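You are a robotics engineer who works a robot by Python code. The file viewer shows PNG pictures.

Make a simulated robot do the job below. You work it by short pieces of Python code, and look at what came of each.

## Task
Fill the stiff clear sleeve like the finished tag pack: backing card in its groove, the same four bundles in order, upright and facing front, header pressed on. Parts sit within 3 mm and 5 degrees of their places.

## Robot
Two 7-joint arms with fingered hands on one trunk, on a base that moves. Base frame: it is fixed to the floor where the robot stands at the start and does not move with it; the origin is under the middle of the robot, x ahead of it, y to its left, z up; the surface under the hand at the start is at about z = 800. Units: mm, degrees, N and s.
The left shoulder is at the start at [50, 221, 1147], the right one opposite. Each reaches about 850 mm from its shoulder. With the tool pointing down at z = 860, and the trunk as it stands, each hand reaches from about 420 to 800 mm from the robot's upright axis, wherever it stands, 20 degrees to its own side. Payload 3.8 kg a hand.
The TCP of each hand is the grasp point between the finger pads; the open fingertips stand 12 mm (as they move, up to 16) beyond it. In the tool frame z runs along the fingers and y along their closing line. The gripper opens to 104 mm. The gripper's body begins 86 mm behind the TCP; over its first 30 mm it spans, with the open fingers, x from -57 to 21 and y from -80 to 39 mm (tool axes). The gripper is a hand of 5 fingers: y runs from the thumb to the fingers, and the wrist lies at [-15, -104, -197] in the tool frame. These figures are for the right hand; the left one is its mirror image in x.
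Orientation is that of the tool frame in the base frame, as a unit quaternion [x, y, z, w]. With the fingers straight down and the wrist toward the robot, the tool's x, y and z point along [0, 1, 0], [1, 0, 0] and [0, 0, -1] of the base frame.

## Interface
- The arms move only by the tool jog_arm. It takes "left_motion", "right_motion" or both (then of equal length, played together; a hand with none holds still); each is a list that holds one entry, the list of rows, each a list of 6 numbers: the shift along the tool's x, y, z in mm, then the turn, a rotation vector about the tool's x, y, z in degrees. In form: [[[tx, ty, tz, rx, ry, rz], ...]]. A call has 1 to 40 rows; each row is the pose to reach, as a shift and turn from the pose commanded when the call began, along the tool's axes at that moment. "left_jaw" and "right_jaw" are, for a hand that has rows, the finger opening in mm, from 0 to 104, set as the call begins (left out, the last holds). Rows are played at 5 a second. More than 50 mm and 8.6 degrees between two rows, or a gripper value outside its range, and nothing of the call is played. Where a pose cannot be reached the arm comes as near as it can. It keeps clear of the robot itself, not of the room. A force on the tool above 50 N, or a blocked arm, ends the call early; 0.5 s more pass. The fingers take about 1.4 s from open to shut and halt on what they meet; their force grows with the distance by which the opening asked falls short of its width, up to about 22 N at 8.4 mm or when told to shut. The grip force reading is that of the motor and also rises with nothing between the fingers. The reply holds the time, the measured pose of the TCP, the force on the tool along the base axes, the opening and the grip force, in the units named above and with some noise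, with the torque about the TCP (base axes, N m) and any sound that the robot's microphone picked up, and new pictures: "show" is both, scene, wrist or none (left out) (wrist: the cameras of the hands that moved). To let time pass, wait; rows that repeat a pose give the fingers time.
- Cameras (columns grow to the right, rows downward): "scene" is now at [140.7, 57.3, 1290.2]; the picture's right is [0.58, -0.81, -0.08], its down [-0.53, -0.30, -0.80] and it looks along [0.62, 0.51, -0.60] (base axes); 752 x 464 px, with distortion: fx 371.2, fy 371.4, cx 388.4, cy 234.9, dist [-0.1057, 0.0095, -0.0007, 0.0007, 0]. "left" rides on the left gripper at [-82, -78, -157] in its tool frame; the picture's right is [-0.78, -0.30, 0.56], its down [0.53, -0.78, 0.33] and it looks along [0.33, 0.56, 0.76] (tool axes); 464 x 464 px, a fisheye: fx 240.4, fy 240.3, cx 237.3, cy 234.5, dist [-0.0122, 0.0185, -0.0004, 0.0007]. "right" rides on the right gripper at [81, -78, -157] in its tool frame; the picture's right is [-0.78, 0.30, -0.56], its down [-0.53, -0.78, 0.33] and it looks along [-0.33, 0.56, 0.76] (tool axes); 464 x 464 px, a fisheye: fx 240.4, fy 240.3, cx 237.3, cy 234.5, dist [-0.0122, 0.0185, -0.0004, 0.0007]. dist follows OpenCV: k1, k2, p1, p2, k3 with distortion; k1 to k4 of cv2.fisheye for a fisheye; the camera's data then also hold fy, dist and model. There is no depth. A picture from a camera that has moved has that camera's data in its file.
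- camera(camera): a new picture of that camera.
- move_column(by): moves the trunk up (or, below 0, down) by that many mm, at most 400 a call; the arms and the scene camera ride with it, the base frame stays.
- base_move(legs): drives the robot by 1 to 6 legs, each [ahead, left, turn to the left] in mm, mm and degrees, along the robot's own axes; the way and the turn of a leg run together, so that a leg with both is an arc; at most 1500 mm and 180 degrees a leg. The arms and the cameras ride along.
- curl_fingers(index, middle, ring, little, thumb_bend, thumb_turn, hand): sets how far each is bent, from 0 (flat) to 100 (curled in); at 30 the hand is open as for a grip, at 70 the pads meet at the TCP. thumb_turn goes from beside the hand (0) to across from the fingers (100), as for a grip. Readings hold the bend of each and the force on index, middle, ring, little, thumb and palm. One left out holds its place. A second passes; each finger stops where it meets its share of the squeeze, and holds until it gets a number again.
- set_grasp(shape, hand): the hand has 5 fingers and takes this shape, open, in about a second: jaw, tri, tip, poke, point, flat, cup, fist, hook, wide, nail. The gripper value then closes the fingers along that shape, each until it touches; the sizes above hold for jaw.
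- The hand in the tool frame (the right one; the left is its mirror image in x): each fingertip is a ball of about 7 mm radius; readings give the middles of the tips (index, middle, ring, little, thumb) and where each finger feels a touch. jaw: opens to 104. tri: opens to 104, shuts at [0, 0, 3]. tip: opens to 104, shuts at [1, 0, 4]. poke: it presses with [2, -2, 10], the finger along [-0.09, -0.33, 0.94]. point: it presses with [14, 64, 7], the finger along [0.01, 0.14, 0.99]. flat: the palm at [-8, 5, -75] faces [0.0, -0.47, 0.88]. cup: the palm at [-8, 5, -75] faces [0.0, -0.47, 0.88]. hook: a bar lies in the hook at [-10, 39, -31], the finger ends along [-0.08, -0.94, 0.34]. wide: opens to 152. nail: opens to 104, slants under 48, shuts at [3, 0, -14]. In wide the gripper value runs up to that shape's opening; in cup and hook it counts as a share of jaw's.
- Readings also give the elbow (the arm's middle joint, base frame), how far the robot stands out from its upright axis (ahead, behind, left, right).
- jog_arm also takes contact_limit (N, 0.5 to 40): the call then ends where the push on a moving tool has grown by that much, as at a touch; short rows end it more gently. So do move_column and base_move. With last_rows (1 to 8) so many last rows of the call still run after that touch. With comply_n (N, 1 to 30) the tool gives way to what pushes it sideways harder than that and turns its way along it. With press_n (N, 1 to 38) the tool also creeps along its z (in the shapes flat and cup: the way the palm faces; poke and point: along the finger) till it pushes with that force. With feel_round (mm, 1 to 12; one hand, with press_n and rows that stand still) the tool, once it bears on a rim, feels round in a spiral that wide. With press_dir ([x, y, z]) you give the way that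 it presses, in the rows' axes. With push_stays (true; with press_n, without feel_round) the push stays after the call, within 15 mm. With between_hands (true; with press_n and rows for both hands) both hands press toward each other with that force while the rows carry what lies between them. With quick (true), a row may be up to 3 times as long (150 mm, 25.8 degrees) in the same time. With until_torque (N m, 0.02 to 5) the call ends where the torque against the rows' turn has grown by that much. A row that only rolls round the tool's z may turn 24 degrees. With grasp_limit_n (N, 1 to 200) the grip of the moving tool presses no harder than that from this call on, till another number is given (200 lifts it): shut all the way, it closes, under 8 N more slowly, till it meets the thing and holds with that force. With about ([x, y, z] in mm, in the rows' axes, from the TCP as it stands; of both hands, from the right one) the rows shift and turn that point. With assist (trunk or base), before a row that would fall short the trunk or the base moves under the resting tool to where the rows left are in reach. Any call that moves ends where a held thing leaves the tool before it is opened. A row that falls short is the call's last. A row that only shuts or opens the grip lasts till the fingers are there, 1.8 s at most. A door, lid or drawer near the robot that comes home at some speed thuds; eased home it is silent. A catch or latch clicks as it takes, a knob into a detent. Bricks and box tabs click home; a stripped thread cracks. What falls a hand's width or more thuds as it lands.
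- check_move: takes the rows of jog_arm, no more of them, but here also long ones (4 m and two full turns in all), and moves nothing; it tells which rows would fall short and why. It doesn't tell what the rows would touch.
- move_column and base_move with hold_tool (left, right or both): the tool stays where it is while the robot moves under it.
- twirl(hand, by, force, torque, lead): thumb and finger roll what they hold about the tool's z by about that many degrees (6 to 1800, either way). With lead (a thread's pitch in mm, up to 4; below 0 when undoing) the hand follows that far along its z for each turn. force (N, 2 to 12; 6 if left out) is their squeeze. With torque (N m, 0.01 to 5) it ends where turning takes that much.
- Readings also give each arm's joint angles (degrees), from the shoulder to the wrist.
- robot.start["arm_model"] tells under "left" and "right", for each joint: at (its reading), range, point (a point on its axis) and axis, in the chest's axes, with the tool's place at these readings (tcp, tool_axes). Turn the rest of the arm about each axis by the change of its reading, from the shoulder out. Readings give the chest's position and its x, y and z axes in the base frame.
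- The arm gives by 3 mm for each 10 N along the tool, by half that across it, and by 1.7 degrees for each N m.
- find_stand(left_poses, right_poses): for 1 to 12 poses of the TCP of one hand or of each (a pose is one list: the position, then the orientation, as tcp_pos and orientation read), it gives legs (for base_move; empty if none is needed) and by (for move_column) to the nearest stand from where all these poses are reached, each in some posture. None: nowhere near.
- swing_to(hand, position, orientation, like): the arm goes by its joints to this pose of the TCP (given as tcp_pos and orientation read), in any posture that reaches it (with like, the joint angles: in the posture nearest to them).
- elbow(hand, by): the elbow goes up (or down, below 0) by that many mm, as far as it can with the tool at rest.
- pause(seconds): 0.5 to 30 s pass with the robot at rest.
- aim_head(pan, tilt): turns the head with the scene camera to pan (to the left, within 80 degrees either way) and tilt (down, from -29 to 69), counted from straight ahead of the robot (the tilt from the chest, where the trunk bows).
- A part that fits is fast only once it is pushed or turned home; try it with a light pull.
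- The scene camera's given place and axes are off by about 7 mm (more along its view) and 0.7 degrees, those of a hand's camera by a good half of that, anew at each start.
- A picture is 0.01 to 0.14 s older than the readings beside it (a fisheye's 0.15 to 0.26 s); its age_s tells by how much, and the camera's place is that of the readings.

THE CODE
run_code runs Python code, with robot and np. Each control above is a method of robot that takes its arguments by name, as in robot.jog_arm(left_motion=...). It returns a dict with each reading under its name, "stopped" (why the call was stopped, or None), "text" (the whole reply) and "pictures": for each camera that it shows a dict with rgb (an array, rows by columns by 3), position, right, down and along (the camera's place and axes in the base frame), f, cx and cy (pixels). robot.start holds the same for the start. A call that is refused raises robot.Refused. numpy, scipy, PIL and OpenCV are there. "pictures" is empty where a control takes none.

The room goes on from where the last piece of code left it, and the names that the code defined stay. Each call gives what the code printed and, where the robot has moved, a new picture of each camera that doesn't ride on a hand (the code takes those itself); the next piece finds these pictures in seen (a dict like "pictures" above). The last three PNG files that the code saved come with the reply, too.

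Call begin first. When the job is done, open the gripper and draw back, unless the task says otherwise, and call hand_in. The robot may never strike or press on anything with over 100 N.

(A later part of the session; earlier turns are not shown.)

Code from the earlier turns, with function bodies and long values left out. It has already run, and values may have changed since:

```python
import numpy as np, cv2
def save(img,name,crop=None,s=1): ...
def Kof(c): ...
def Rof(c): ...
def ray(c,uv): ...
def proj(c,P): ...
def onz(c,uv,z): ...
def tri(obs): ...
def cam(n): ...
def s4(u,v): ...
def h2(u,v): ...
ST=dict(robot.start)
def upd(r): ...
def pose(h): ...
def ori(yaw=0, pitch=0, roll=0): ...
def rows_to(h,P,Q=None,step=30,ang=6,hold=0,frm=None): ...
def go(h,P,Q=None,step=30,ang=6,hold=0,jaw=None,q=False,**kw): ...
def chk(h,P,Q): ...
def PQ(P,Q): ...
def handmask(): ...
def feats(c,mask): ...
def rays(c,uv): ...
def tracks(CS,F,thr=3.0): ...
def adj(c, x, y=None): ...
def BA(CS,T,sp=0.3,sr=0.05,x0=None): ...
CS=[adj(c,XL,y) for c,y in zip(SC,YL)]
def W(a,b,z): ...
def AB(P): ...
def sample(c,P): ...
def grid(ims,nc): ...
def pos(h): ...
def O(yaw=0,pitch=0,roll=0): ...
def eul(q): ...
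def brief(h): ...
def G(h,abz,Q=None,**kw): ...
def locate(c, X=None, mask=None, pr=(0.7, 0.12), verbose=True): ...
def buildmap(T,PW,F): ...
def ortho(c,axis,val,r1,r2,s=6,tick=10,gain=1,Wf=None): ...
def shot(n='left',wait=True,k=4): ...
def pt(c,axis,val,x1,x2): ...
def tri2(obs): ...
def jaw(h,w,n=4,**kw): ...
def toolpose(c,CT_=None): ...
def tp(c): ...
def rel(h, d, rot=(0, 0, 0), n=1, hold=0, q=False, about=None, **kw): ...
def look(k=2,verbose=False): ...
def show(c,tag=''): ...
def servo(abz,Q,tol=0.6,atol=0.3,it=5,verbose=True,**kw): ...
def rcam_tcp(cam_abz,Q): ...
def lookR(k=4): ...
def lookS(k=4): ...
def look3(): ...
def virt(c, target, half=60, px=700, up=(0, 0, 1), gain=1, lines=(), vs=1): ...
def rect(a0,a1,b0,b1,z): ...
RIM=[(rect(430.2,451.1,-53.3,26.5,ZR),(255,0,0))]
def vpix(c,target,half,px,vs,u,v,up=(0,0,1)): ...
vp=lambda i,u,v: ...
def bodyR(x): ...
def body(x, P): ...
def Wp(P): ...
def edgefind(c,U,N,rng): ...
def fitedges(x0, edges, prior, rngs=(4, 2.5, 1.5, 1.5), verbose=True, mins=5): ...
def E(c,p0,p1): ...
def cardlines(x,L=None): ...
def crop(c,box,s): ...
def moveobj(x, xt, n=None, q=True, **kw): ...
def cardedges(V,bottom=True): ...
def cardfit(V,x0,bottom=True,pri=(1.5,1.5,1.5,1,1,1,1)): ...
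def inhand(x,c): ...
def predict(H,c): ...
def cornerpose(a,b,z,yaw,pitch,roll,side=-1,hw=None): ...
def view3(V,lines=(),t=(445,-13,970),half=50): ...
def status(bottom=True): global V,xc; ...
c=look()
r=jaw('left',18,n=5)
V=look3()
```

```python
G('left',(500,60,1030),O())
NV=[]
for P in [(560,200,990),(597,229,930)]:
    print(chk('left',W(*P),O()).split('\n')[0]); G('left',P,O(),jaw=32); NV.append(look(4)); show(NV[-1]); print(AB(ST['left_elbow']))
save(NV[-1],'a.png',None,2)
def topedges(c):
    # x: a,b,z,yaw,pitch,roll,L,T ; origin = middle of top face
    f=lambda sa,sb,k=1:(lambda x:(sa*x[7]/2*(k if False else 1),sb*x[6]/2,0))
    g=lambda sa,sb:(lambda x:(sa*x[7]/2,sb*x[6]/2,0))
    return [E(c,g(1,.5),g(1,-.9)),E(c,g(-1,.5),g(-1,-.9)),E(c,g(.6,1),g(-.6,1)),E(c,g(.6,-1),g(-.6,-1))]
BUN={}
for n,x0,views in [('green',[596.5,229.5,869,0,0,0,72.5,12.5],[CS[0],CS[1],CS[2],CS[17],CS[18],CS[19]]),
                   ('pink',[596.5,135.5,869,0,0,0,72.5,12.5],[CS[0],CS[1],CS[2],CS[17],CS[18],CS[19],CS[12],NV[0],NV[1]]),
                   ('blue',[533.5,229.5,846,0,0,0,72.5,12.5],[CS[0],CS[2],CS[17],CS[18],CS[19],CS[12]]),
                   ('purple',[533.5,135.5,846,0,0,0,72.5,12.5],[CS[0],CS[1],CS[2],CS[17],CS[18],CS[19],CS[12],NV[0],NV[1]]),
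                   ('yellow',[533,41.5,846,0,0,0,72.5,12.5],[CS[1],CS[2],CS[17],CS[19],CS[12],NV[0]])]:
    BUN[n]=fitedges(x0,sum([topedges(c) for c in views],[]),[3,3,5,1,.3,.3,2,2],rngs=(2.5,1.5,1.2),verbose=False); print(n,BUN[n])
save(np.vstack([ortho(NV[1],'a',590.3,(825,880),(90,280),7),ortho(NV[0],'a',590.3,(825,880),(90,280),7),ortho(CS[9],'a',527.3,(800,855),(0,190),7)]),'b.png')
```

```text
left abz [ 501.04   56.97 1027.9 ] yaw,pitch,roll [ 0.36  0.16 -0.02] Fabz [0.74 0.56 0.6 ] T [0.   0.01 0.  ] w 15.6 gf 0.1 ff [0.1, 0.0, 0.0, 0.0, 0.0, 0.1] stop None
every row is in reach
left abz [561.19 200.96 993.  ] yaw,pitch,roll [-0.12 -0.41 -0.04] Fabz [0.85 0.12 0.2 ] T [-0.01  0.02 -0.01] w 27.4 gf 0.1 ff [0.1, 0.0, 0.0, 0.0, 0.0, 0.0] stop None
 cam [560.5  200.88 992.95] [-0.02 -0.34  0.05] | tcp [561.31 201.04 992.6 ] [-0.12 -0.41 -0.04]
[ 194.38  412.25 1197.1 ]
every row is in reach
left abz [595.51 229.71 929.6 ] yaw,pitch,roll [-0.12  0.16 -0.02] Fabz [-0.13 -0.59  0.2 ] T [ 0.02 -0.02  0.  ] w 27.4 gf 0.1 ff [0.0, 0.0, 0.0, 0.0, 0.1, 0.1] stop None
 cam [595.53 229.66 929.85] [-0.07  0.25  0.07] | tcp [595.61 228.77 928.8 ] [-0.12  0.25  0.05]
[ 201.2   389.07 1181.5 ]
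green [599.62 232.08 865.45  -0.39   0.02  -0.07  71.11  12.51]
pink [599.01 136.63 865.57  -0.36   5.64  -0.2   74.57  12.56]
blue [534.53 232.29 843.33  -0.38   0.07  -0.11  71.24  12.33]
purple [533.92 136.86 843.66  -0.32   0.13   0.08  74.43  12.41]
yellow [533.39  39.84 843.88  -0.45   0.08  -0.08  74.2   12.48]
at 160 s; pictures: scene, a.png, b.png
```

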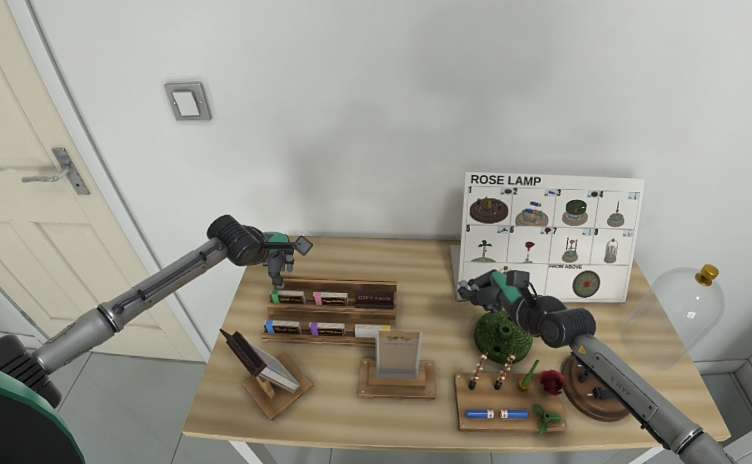

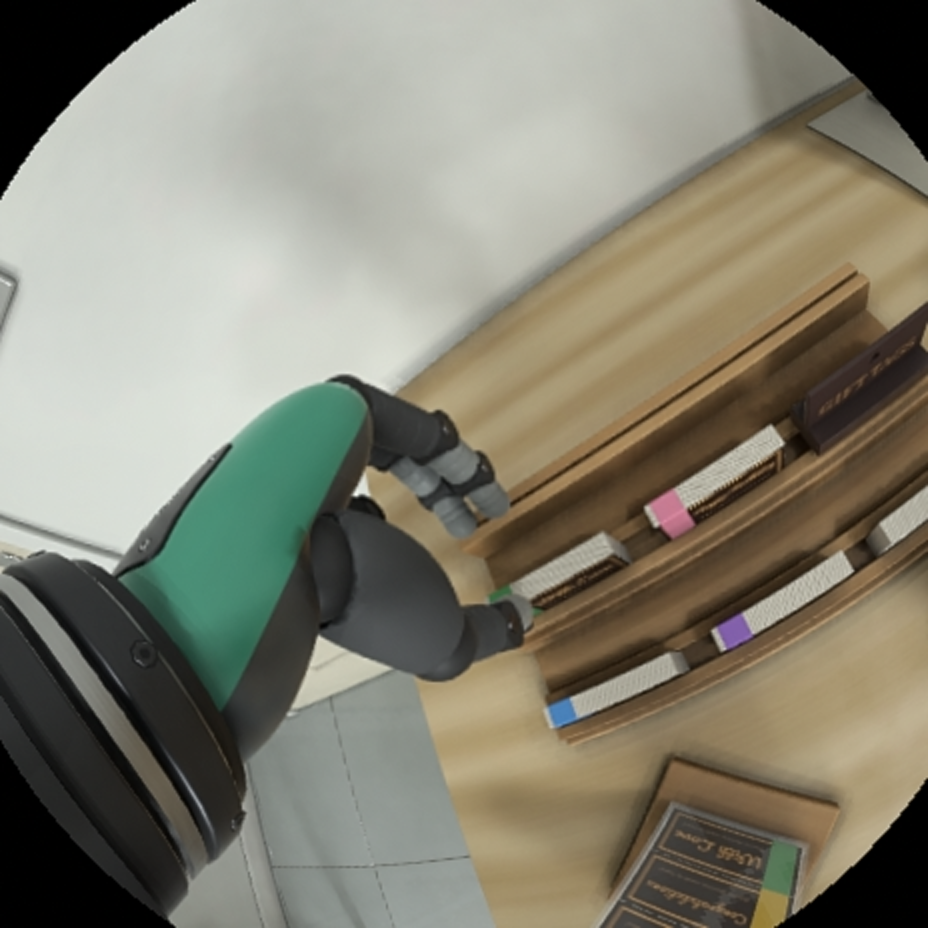

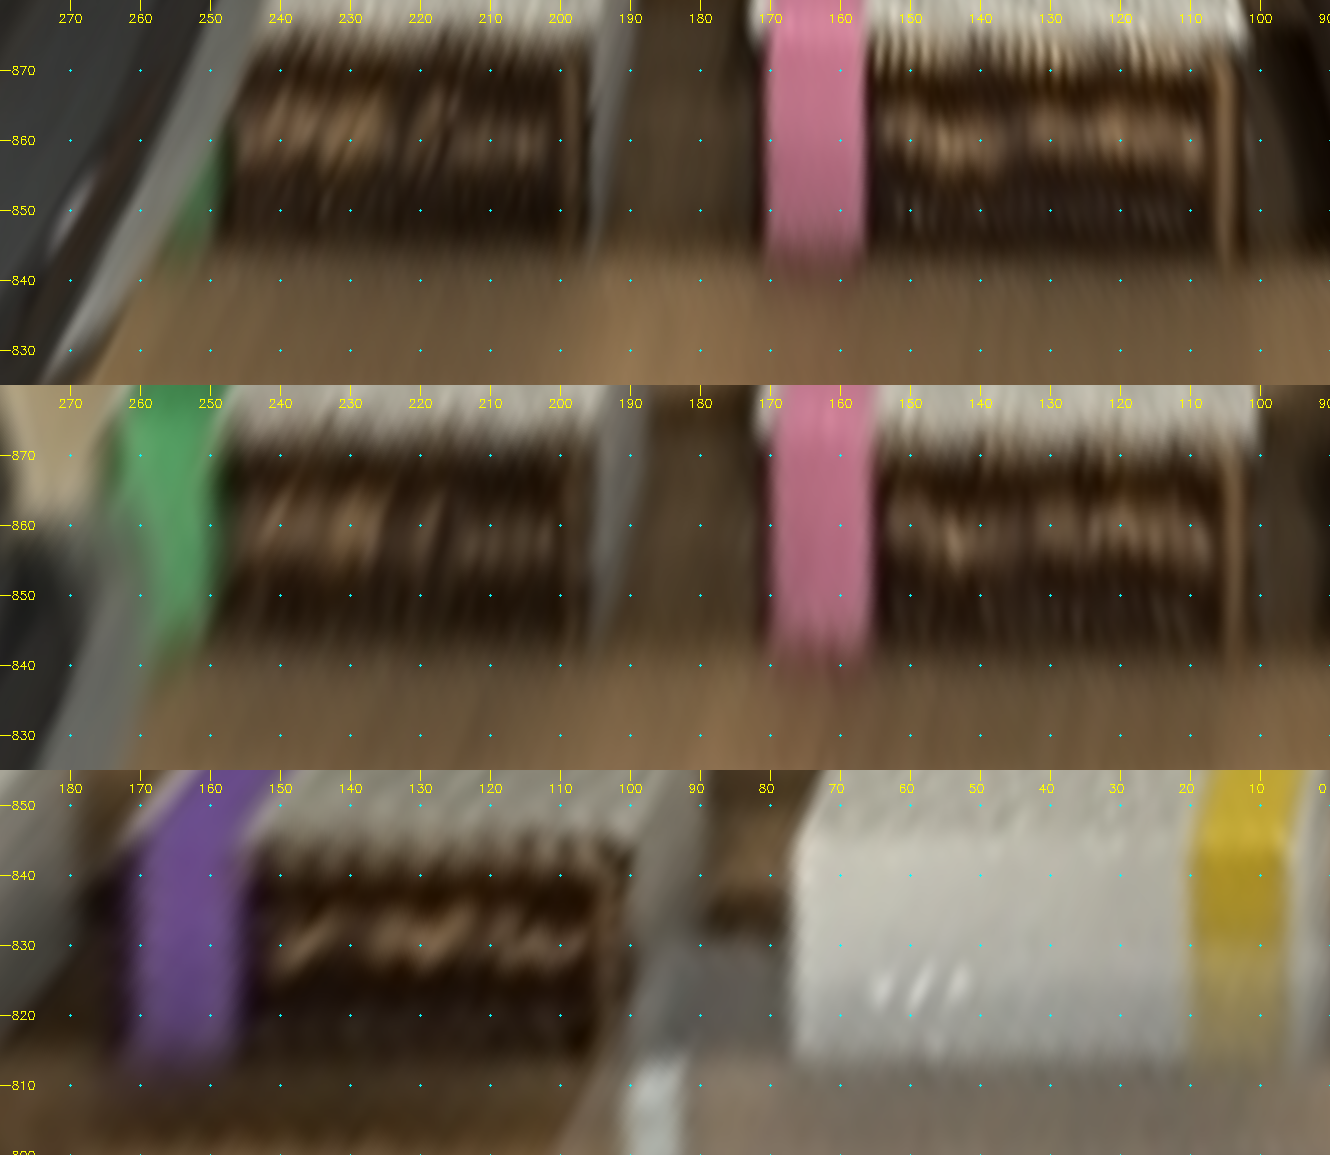

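```python
c=servo((600,233.5,885),O(-0.4))
rel('left',(0,0,-24),n=5,contact_limit=3)
c=servo((600.1,233.5,860.5),O(-0.4),contact_limit=3); print(ST['left_fingertips'],AB(ST['left_elbow']))
B0=c
jaw('left',18,n=3,grasp_limit_n=6)
r=jaw('left',0,n=8,grasp_limit_n=6); brief('left'); print(ST['left_fingertips'],ST['left_touch'])
c=look(4); show(c); B1=c
save(np.hstack([crop(B0,(200,220,330,340),6),crop(B1,(200,220,330,340),6)]),'a.png')
```

```text
servo 5 cam [599.91 233.22 883.77] [-0.27 -0.09  0.12] | tcp [599.6  234.86 884.4 ] [-0.12 -0.    0.  ]
left abz [600.31 232.96 859.6 ] yaw,pitch,roll [-0.12 -0.    0.  ] Fabz [-0.29  0.06  0.4 ] T [0.01 0.03 0.02] w 27.4 gf 0.0 ff [0.1, 0.1, 0.0, 0.2, 0.0, 0.0] stop None
servo 5 cam [600.39 233.85 858.74] [-0.2   0.42  0.1 ] | tcp [601.25 233.07 861.3 ] [-0.28  0.25  0.06]
[[-8.8, 23.0, 3.7], [9.0, 23.4, 3.8], [24.6, -7.2, -55.7], [36.2, -9.1, -61.6], [0.2, -24.7, 3.0]] [ 204.65  367.34 1162.8 ]
left abz [601.33 232.95 861.3 ] yaw,pitch,roll [-0.28  0.25  0.06] Fabz [-0.48 -0.82 -0.5 ] T [-0.   -0.01 -0.01] w 7.0 gf 6.2 ff [3.1, 3.4, 0.0, 0.1, 6.5, 0.0] stop None
[[-8.5, 10.7, 4.6], [8.6, 11.8, 3.8], [25.0, -5.5, -64.1], [37.0, -5.8, -69.4], [-0.9, -11.1, 2.8]] [[-8.1, 5.7, 3.4], [8.6, 5.3, 3.7], None, None, [0.0, -5.4, 3.9]]
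 cam [598.78 234.6  860.77] [-0.04  0.29  0.17] | tcp [601.23 232.97 861.3 ] [-0.28  0.25  0.06]
at 178 s; pictures: scene, a.png
```

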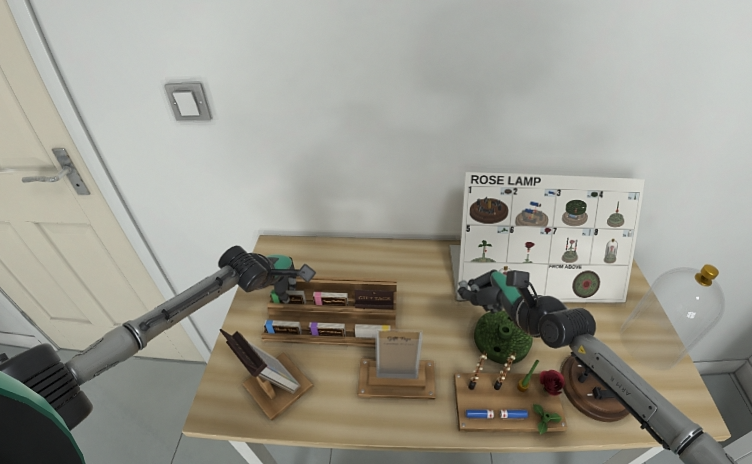

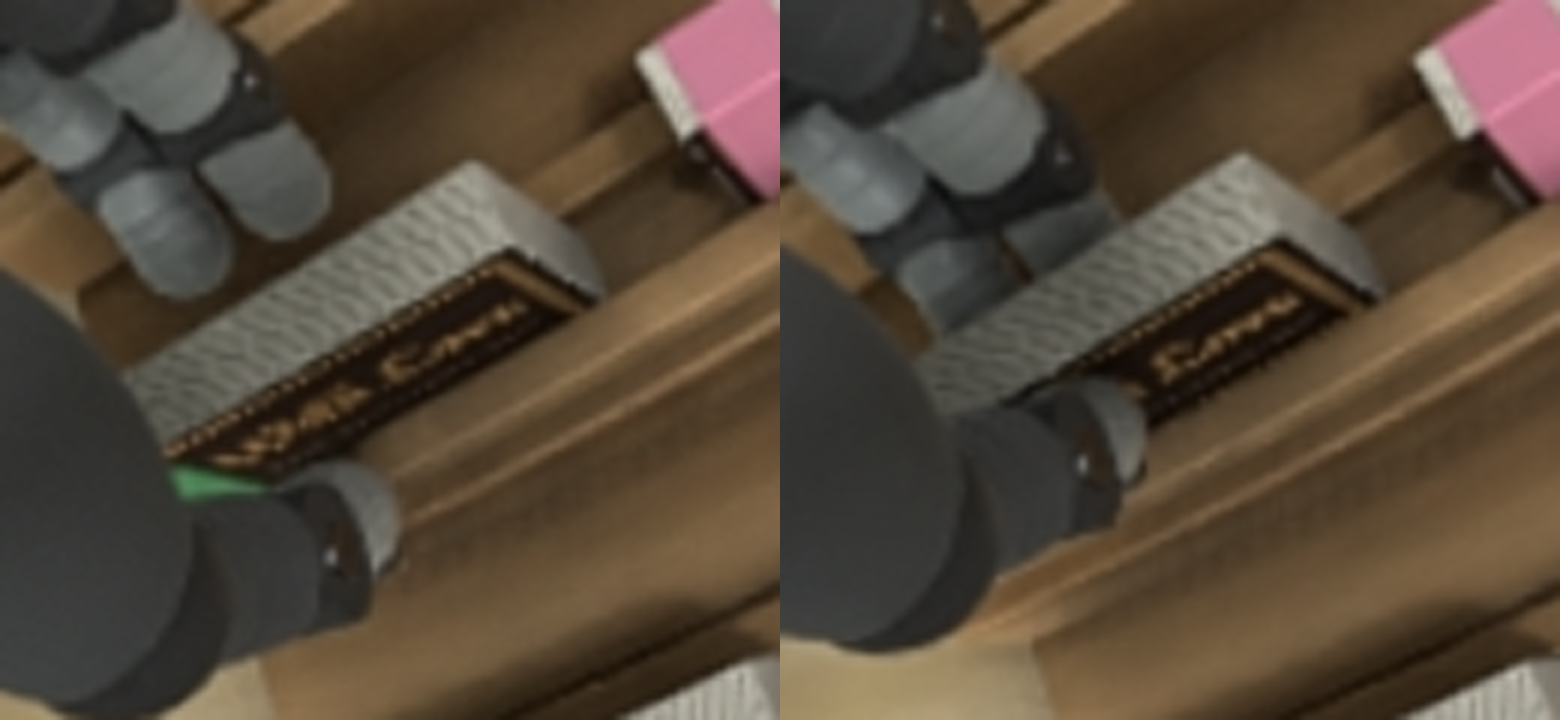

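```python
rel('left',(0,0,25),n=5,contact_limit=4)
G('left',(590,220,960),O(),step=15)
G('left',(520,100,1020),O(),step=20)
G('left',(439,-13.4,1015),O(),step=15); print(ST['left_fingertips'])
V=look3(); show(V[0]); view3(V,RIM,t=(440,-13,985),half=55)
```

```text
left abz [600.94 234.46 884.7 ] yaw,pitch,roll [-0.28  0.25  0.06] Fabz [-0.46 -0.72  0.  ] T [0.   0.01 0.  ] w 7.0 gf 6.0 ff [3.0, 3.3, 0.0, 0.0, 6.4, 0.0] stop None
left abz [590.14 221.06 961.5 ] yaw,pitch,roll [ 0.2   0.22 -0.27] Fabz [-0.42 -0.52 -1.1 ] T [ 0.02 -0.    0.02] w 7.0 gf 6.1 ff [3.2, 3.4, 0.0, 0.0, 6.4, 0.0] stop None
left abz [ 518.44  100.16 1020.4 ] yaw,pitch,roll [ 0.04 -0.2  -0.3 ] Fabz [ 0.05  0.71 -0.5 ] T [-0.01 -0.01 -0.02] w 7.0 gf 6.1 ff [3.1, 3.2, 0.0, 0.0, 6.4, 0.1] stop None
left abz [ 438.65  -14.17 1012.6 ] yaw,pitch,roll [ 0.04 -0.14  0.18] Fabz [-0.48  0.62  0.2 ] T [-0.02 -0.01 -0.02] w 7.1 gf 6.0 ff [3.0, 4.0, 0.0, 0.0, 6.8, 0.0] stop None
[[-8.5, 10.7, 4.6], [8.4, 11.9, 4.1], [25.0, -3.7, -64.7], [37.2, -6.6, -70.8], [-0.6, -12.4, 3.3]]
 cam [ 440.19  -13.79 1013.21] [-0.09 -0.17  0.11] | tcp [ 438.91  -13.92 1012.6 ] [ 0.04 -0.32  0.03]
at 186 s; pictures: scene, a.png
```

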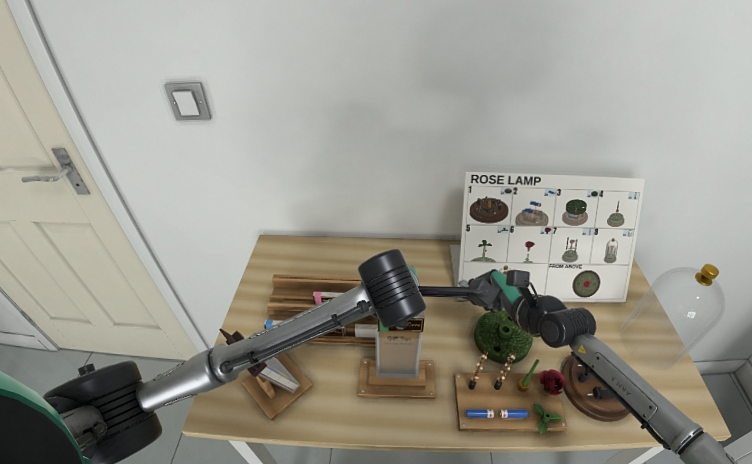

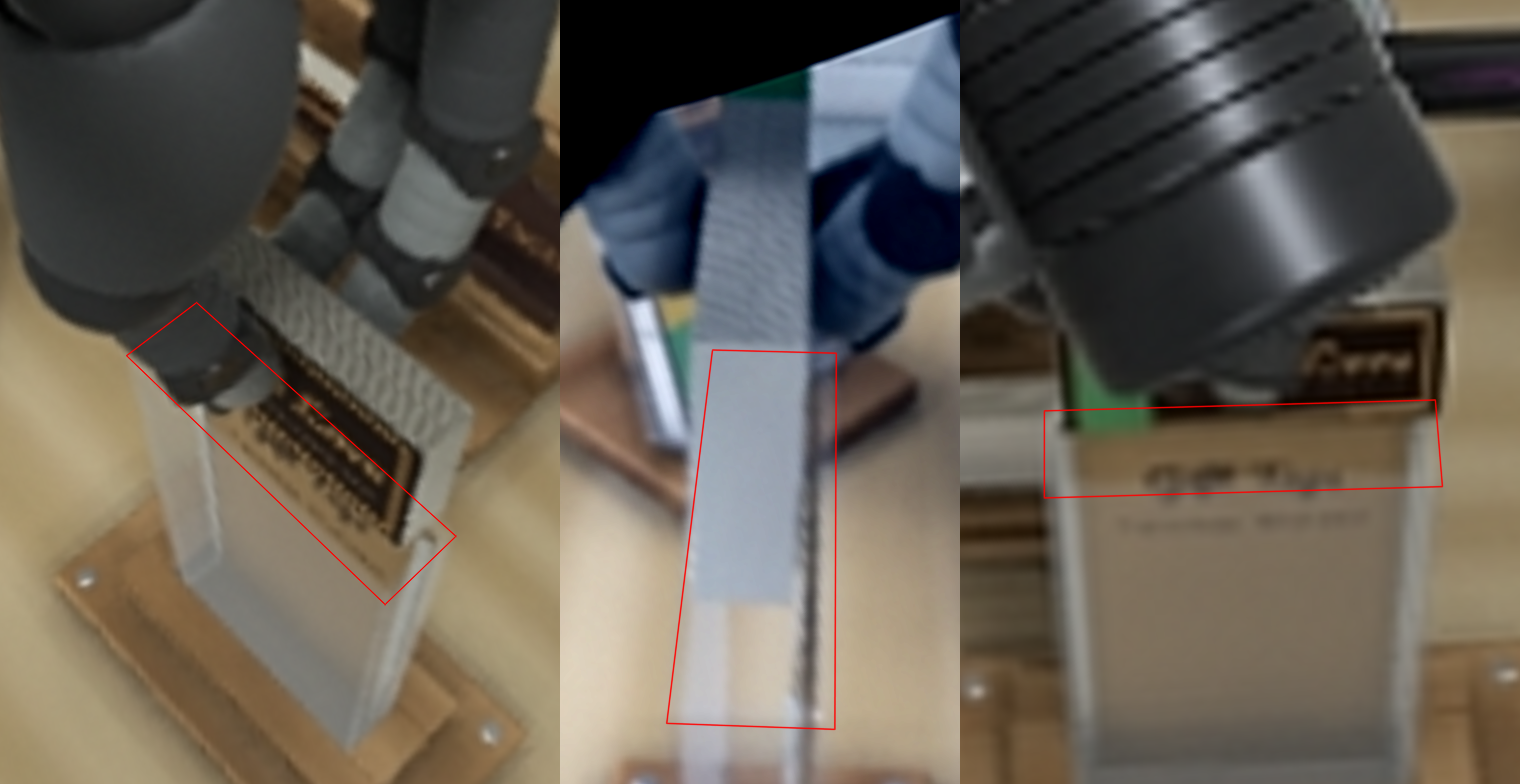

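```python
BL=74.0;BT=12.2
def bedges(V,scene=True,bottom=True):
    l,r,s=V
    p=lambda sa,b,sz:(lambda x:(sa*x[8]/2,b*x[7]/2,sz*x[6]))
    e=[E(l,p(1,-.95,1),p(1,-.45,1)),E(l,p(-1,-.95,1),p(-1,-.1,1)),E(l,p(-1,-1,.9),p(-1,-1,.1)),E(l,p(1,-1,.95),p(1,-1,.3)),
       E(r,p(1,-1,.95),p(1,-1,.1)),E(r,p(-1,-1,.95),p(-1,-1,.45)),E(r,p(1,-.9,1),p(1,.2,1)),E(r,p(-1,-.9,1),p(-1,-.2,1)),E(r,p(-.7,-1,1),p(.7,-1,1))]
    if bottom: e+=[E(l,p(-1,-.95,0),p(-1,.1,0)),E(r,p(-.3,-1,0),p(.7,-1,0))]
    if scene: e+=[E(s,p(-1,-.95,0),p(-1,.5,0)),E(s,p(-1,-1,.1),p(-1,-1,.9)),E(s,p(-1,1,.1),p(-1,1,.6))]
    return e
def blines(x):
    H,L,T=x[6:9]; col=(0,255,0); o=[(body(x,rect(-T/2,T/2,-L/2,L/2,z)),col) for z in (0,H)]
    return o+[(body(x,[(a,b,0),(a,b,H)]),col) for a,b in((-T/2,-L/2),(T/2,-L/2),(-T/2,L/2))]
xb=fitedges([439.5,-14,983,0,0,0,35,74,12.2],bedges(V),[2,2,2,2,2,2,2,.5,.5],rngs=(3,2,1.5,1.2))
view3(V,RIM+blines(xb),t=(440,-13,985),half=55)
```

```text
fit [438.91 -15.03 988.77   0.84  -2.05  -0.98  30.64  73.07  12.32] [(15, 0.32, 0.32), (27, -0.03, 0.08), (10, -0.07, 0.07), (9, 0.13, 0.15), (23, 0.07, 0.19), (14, 0.06, 0.23), (22, -0.04, 0.1), (15, 0.04, 0.05), (10, 0.09, 0.09), (28, 0.03, 0.08), 0, (21, -0.12, 0.39), (6, -0.25, 0.25), (4, -0.02, 0.03)]
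at 186 s; pictures: a.png
```

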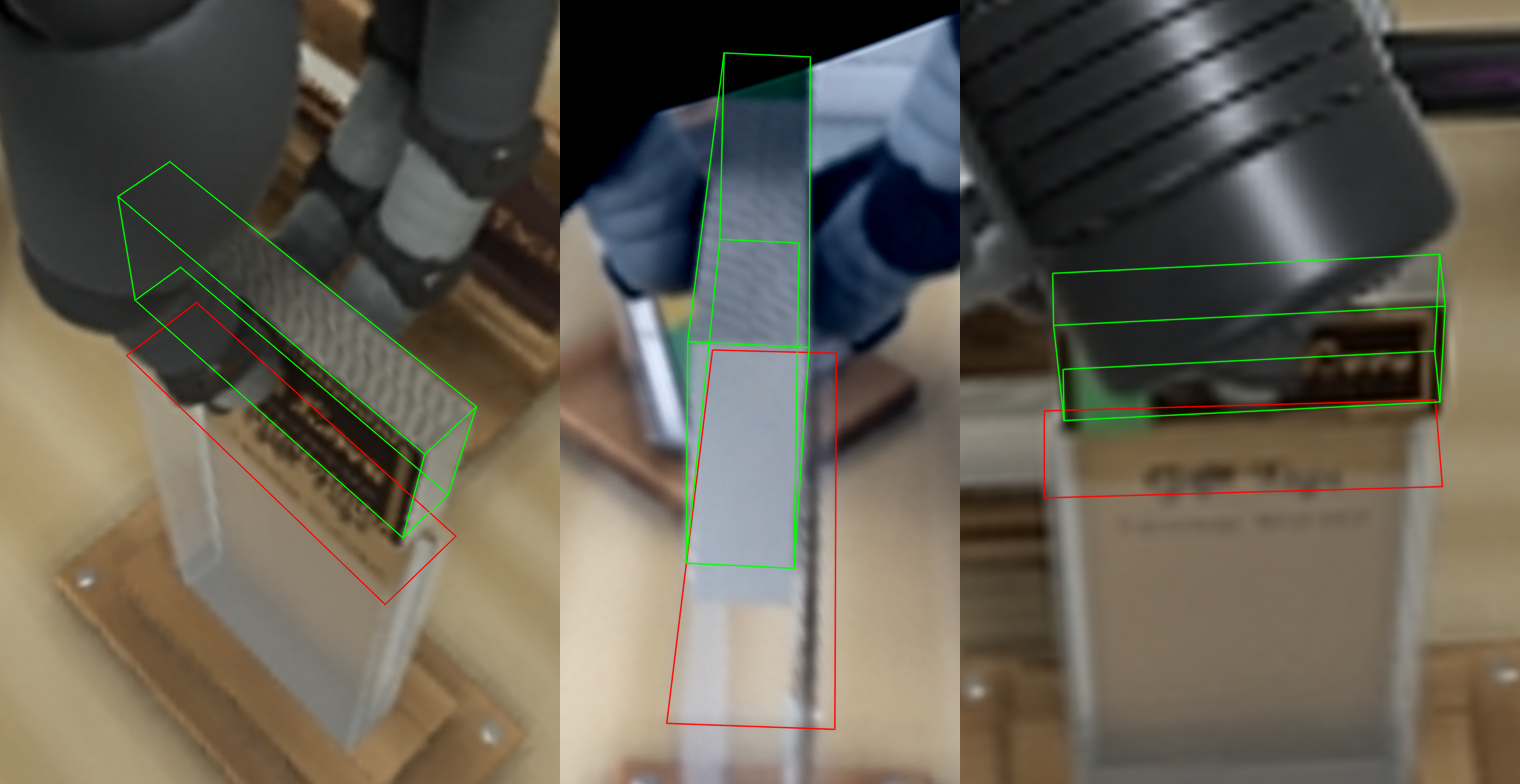

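```python
xb=fitedges([438.7,-14.8,983,0.8,-2,-0.7,36.3,74,12.2],bedges(V),[2,2,1,2,2,2,.7,.3,.3],rngs=(1.5,1.2,1.0))
view3(V,RIM+blines(xb),t=(440,-20,985),half=45); HB=inhand(xb,V[0]); print(HB[0])
```

```text
fit [438.73 -15.01 982.73   0.9   -1.95  -0.89  36.72  73.2   12.3 ] [(16, 0.26, 0.26), (27, -0.03, 0.07), (11, -0.09, 0.09), (10, 0.11, 0.13), (25, 0.09, 0.19), (17, 0.04, 0.12), (22, -0.05, 0.09), (15, 0.05, 0.05), (10, 0.11, 0.11), (26, 0.08, 0.31), (6, 0.0, 0.08), (21, -0.79, 0.79), (7, -0.25, 0.25), (4, -0.07, 0.1)]
[-1.28 -1.36 30.48]
at 186 s; pictures: a.png
```

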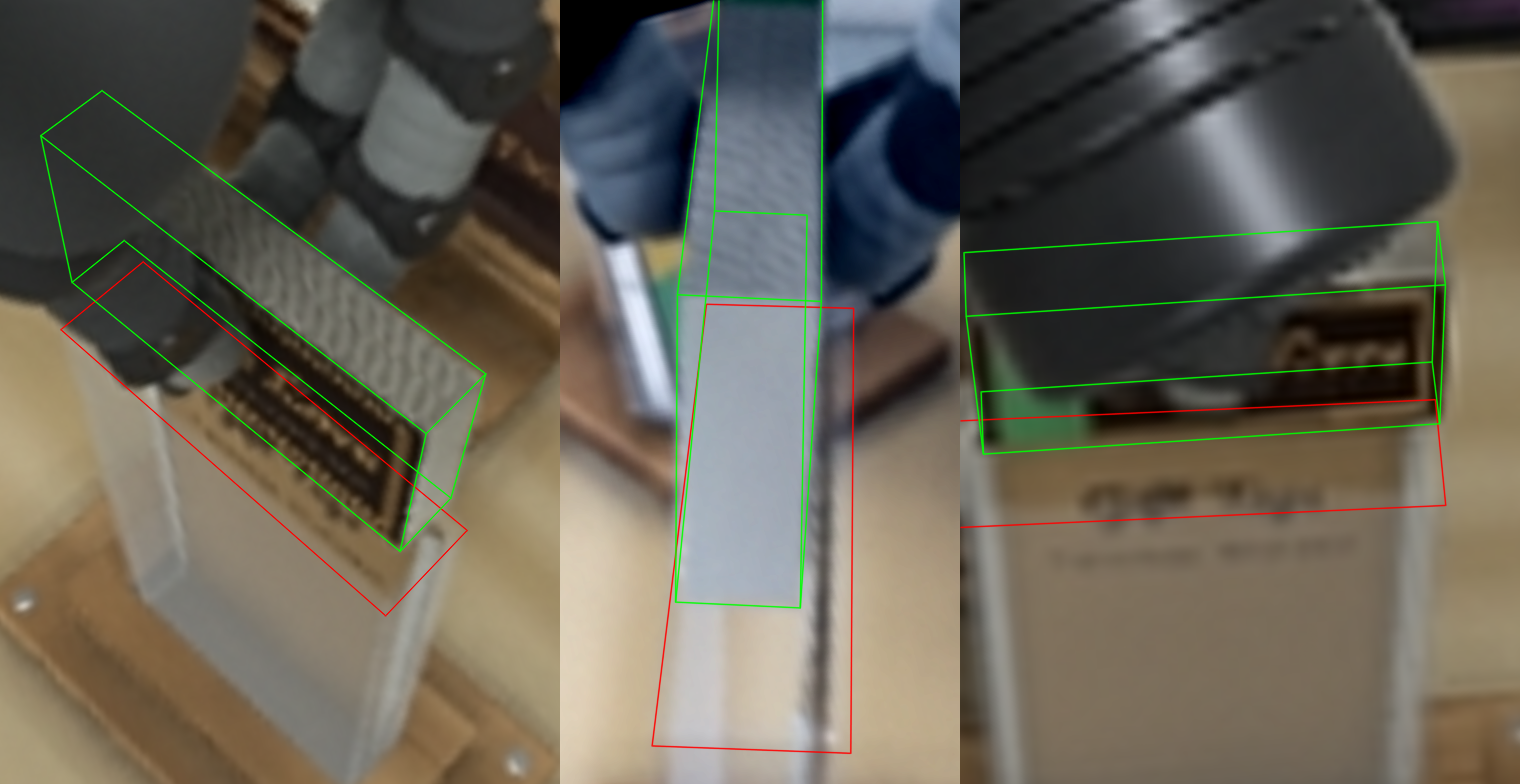

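```python
def bstatus(bottom=True,scene=True,draw=True,pri=(1.5,1.5,1,1.5,1.5,1.5,.1,.1,.1)):
    global V,xb,HB
    V=look3(); xp=predict(HB,V[0]); xp[6:]=(36.3,73.5,12.25)
    xb=fitedges(xp,bedges(V,scene,bottom),pri,rngs=(1.5,1.2,1.0),verbose=False); print('pred',xp[:6],'fit',xb[:6])
    if draw:
        view3(V,RIM+blines(xb),t=(440,-20,970),half=45)
        save(ortho(V[1],'b',-50.5,(945,1005),(422,458),14,5,gain=2),'b.png')
    return xb
SA,SB=438.6,-13.4
moveobj(xb,[SA,SB,967.5,0,0,0],q=False,contact_limit=2)
bstatus()
```

```text
left abz [438.96 -12.29 998.5 ] yaw,pitch,roll [-1.16  1.68  1.38] Fabz [ 0.35 -0.28 -0.9 ] T [-0.   -0.01 -0.04] w 7.1 gf 6.3 ff [3.0, 4.0, 0.0, 0.0, 6.8, 0.0] stop None
pred [439.   -13.09 967.3   -0.19   0.04   0.16] fit [439.52 -12.29 966.8    0.28   0.06   0.89]
at 187 s; pictures: scene, a.png, b.png
```

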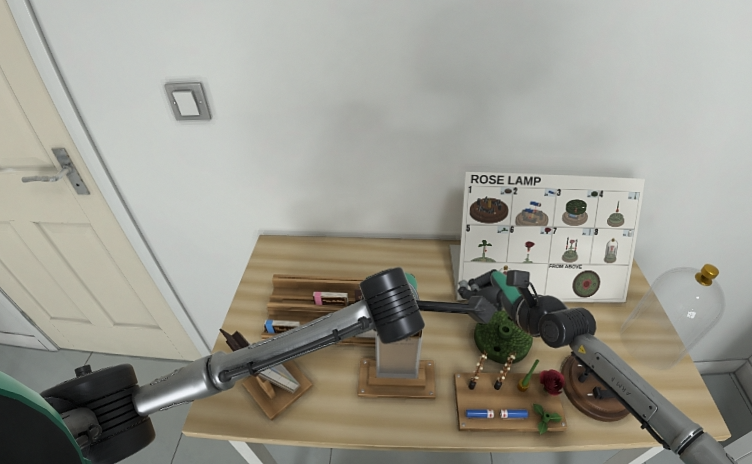

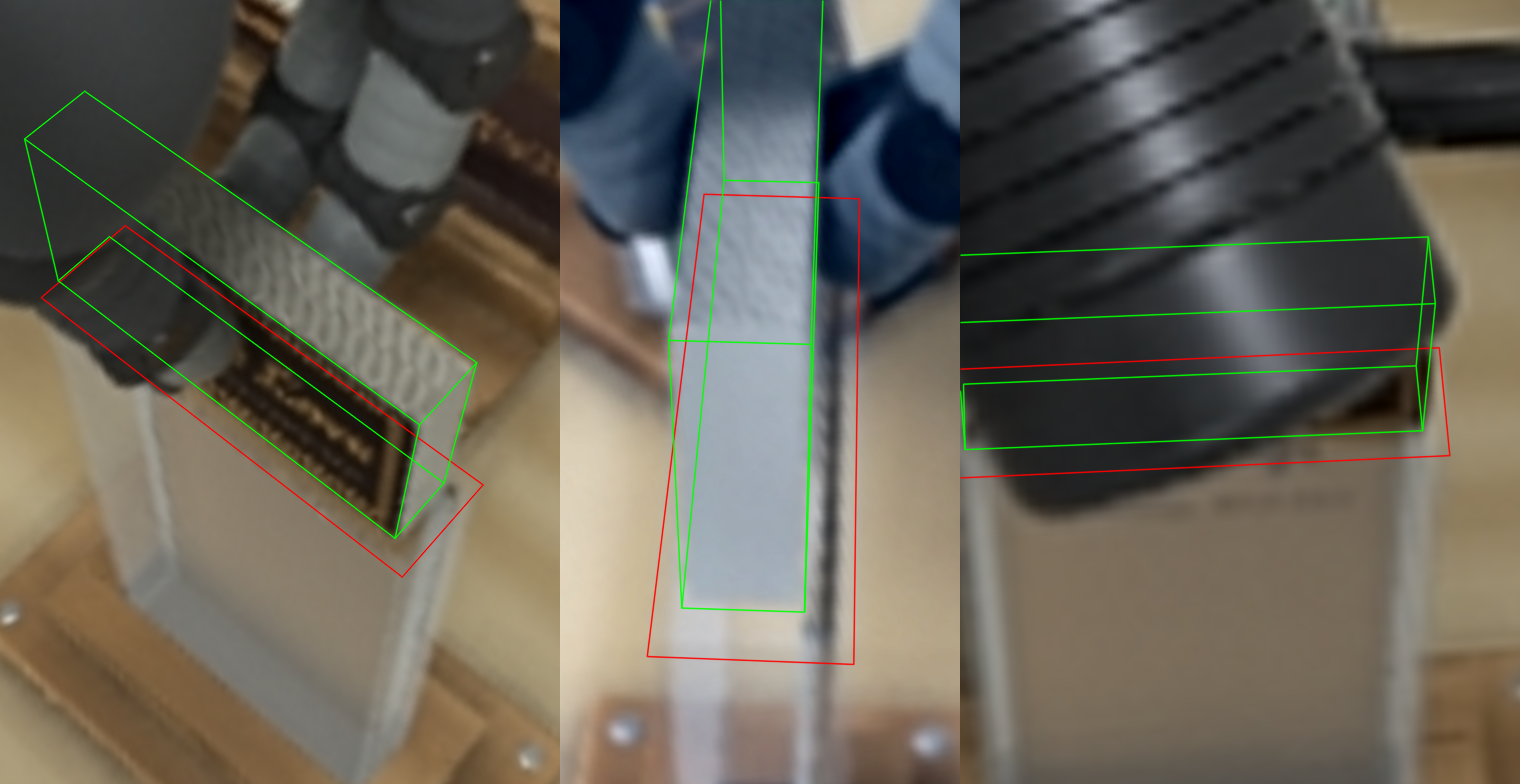

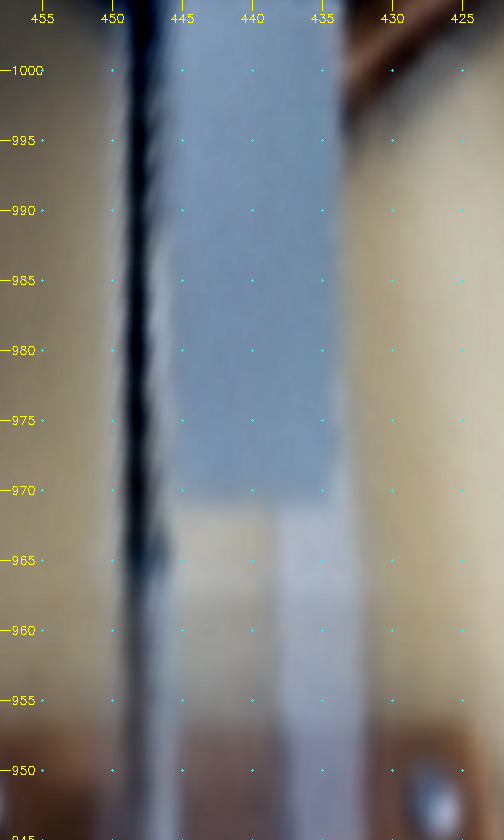

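```python
r=rel('left',(-0.3,-0.5,-9),n=6,contact_limit=1.5)
bstatus(scene=False)
```

```text
left abz [437.78 -12.55 988.2 ] yaw,pitch,roll [-1.25  1.66  1.22] Fabz [ 0.38  0.33 -0.6 ] T [ 0.01  0.03 -0.04] w 7.1 gf 6.0 ff [3.0, 3.9, 0.0, 0.0, 6.9, 0.0] stop None
pred [437.7  -13.61 958.27  -0.18  -0.02   0.16] fit [439.04 -13.02 955.66  -0.2    1.24   0.49]
at 190 s; pictures: scene, a.png, b.png
```

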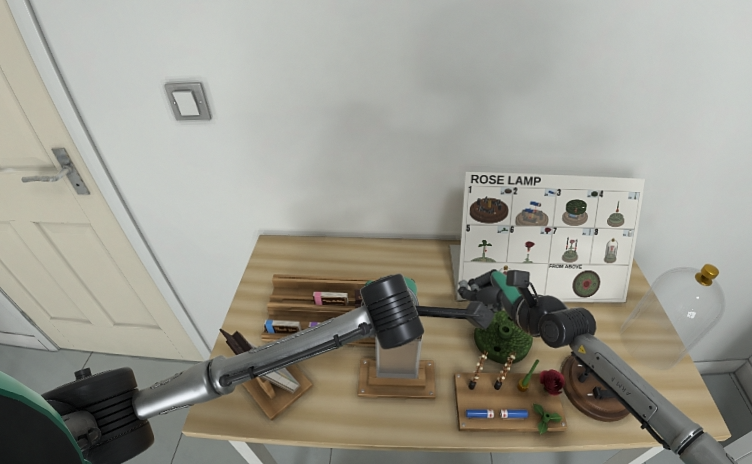

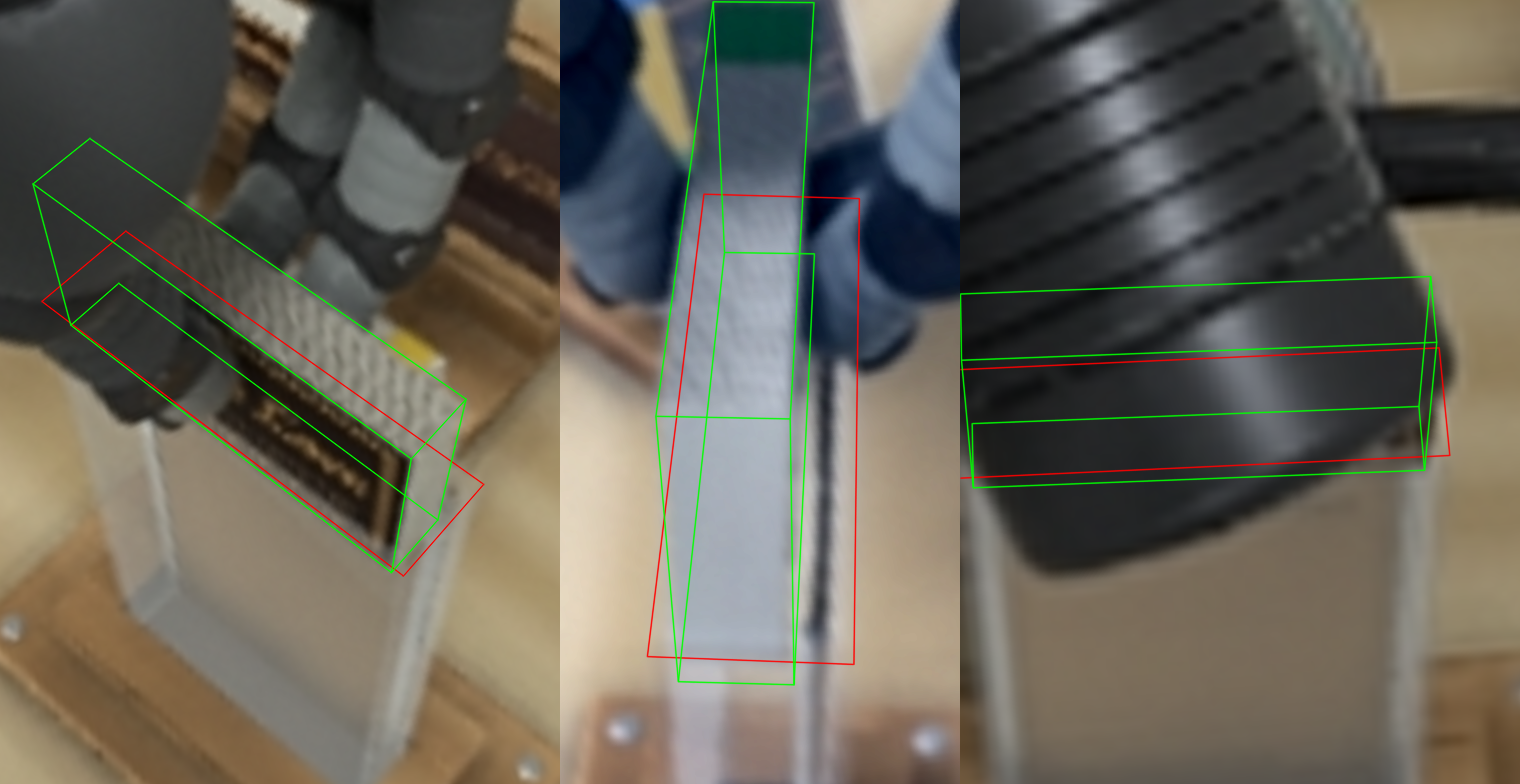

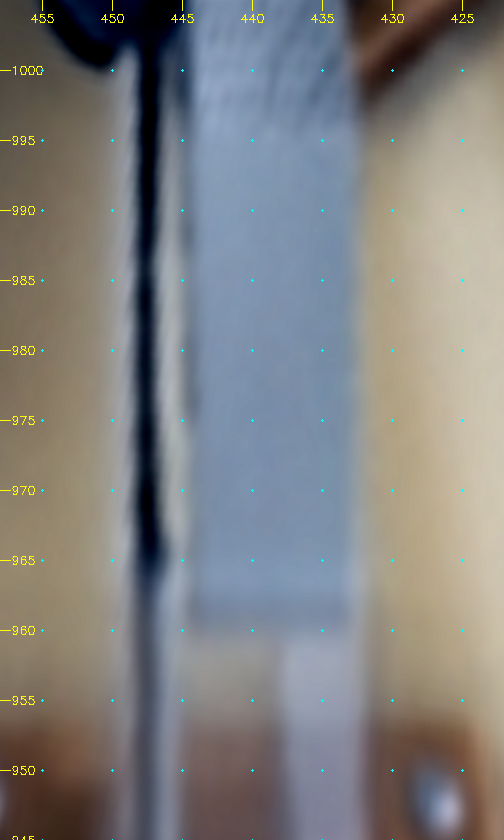

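```python
r=rel('left',(0.5,0,-11),n=6,contact_limit=1.5)
HBs=HB
bstatus(scene=False,bottom=False); show(V[0])
```

```text
left abz [440.25 -13.39 977.9 ] yaw,pitch,roll [-1.16  1.67  1.22] Fabz [-0.1   0.02 -0.8 ] T [0.   0.01 0.02] w 7.1 gf 6.1 ff [3.0, 3.9, 0.0, 0.0, 7.0, 0.0] stop None
pred [439.45 -13.94 947.59  -0.19  -0.02   0.18] fit [439.74 -14.12 947.09  -0.48  -0.22  -0.72]
 cam [439.9  -13.32 978.12] [-1.14  1.74  1.21] | tcp [440.13 -13.47 978.1 ] [-1.16  1.74  1.13]
at 192 s; pictures: scene, a.png, b.png
```

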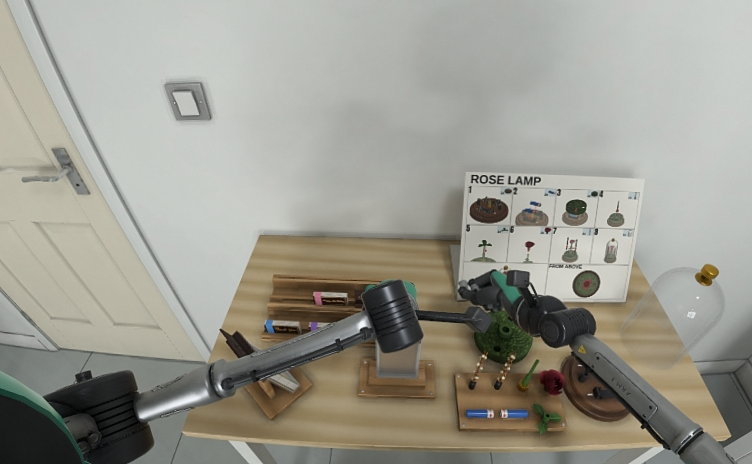

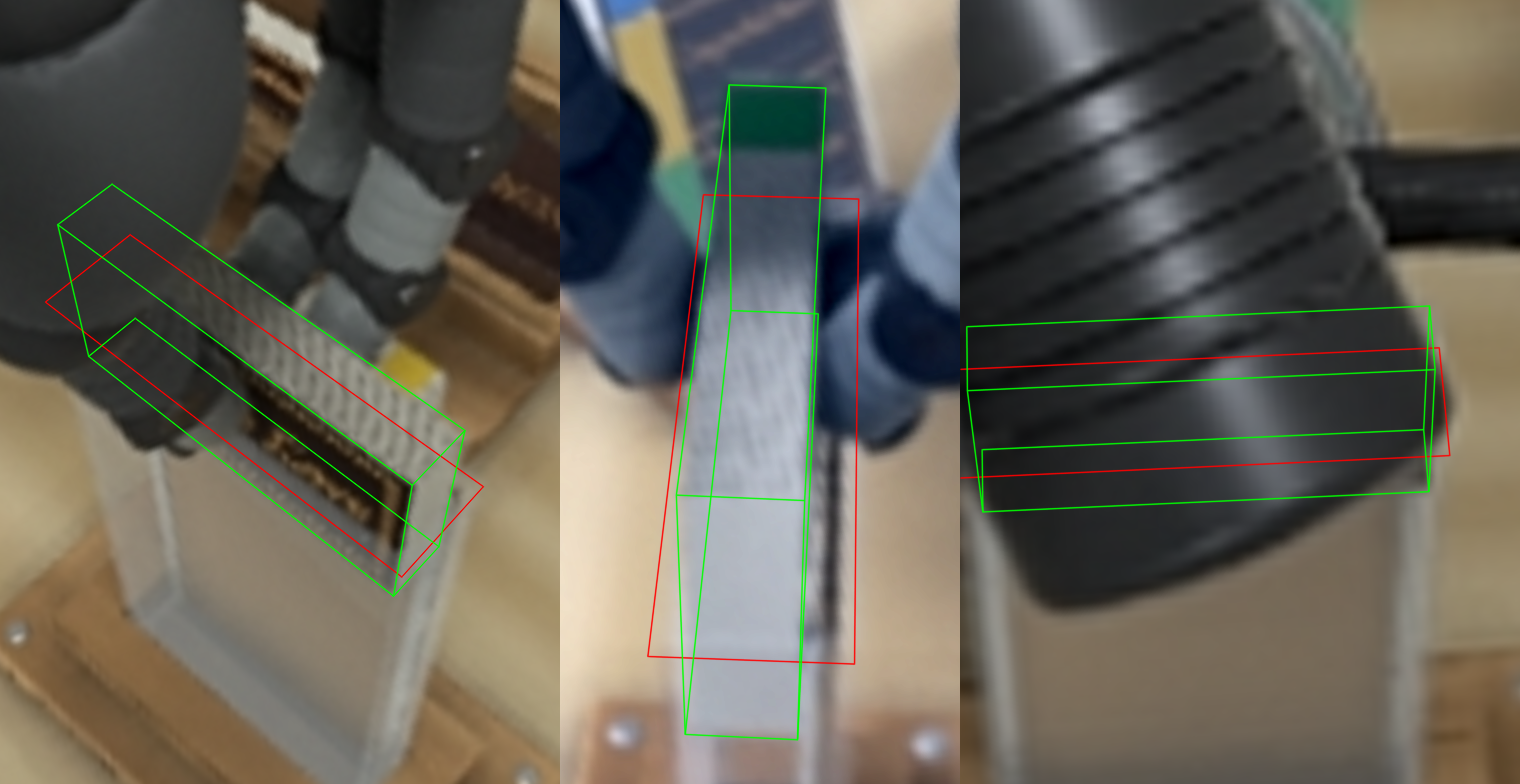

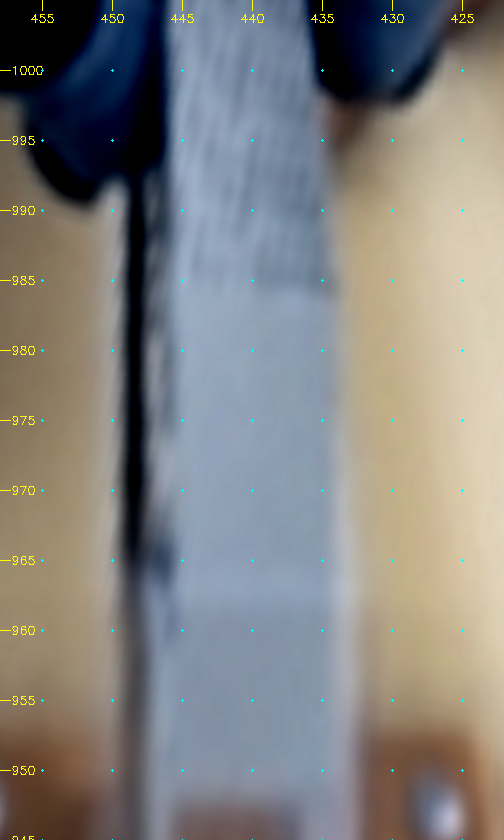

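```python
def extra(r):
    for k,v in r.items():
        if not(k.startswith('left') or k.startswith('right') or k in('text','time_s','pictures','trunk travel left (down, up)','robot x, y, heading','stands out','chest position','chest axes','head pan, tilt')): 
            if v is not None: print(k,v)
r=jaw('left',30,n=5); extra(r); brief('left')
rel('left',(0,0,35),n=3)
G('left',(500,60,1020),O(0,20))
V=look3()
def frontview(V,name='a.png'):
    save(np.hstack([ortho(V[0],'a',432.5,(800,980),(-65,40),5),ortho(V[2],'a',432.5,(800,980),(-65,40),5),ortho(V[1],'b',-50.5,(800,980),(415,465),5)]),name)
frontview(V)
```

```text
left abz [440.15 -13.37 978.2 ] yaw,pitch,roll [-1.16  1.74  1.13] Fabz [ 0.26 -0.67  0.  ] T [0.   0.   0.02] w 29.9 gf 0.1 ff [0.0, 0.1, 0.0, 0.0, 0.1, 0.0] stop None
left abz [ 439.68  -13.68 1013.2 ] yaw,pitch,roll [-1.16  1.74  1.13] Fabz [ 0.25 -0.26 -0.1 ] T [-0.02  0.01 -0.04] w 29.9 gf 0.1 ff [0.0, 0.0, 0.1, 0.1, 0.1, 0.0] stop None
left abz [ 498.69   60.76 1019.7 ] yaw,pitch,roll [-0.14 19.93  0.25] Fabz [-0.27  0.16  0.4 ] T [0.02 0.04 0.  ] w 30.0 gf 0.1 ff [0.1, 0.0, 0.0, 0.0, 0.1, 0.2] stop None
at 197 s; pictures: scene, a.png
```

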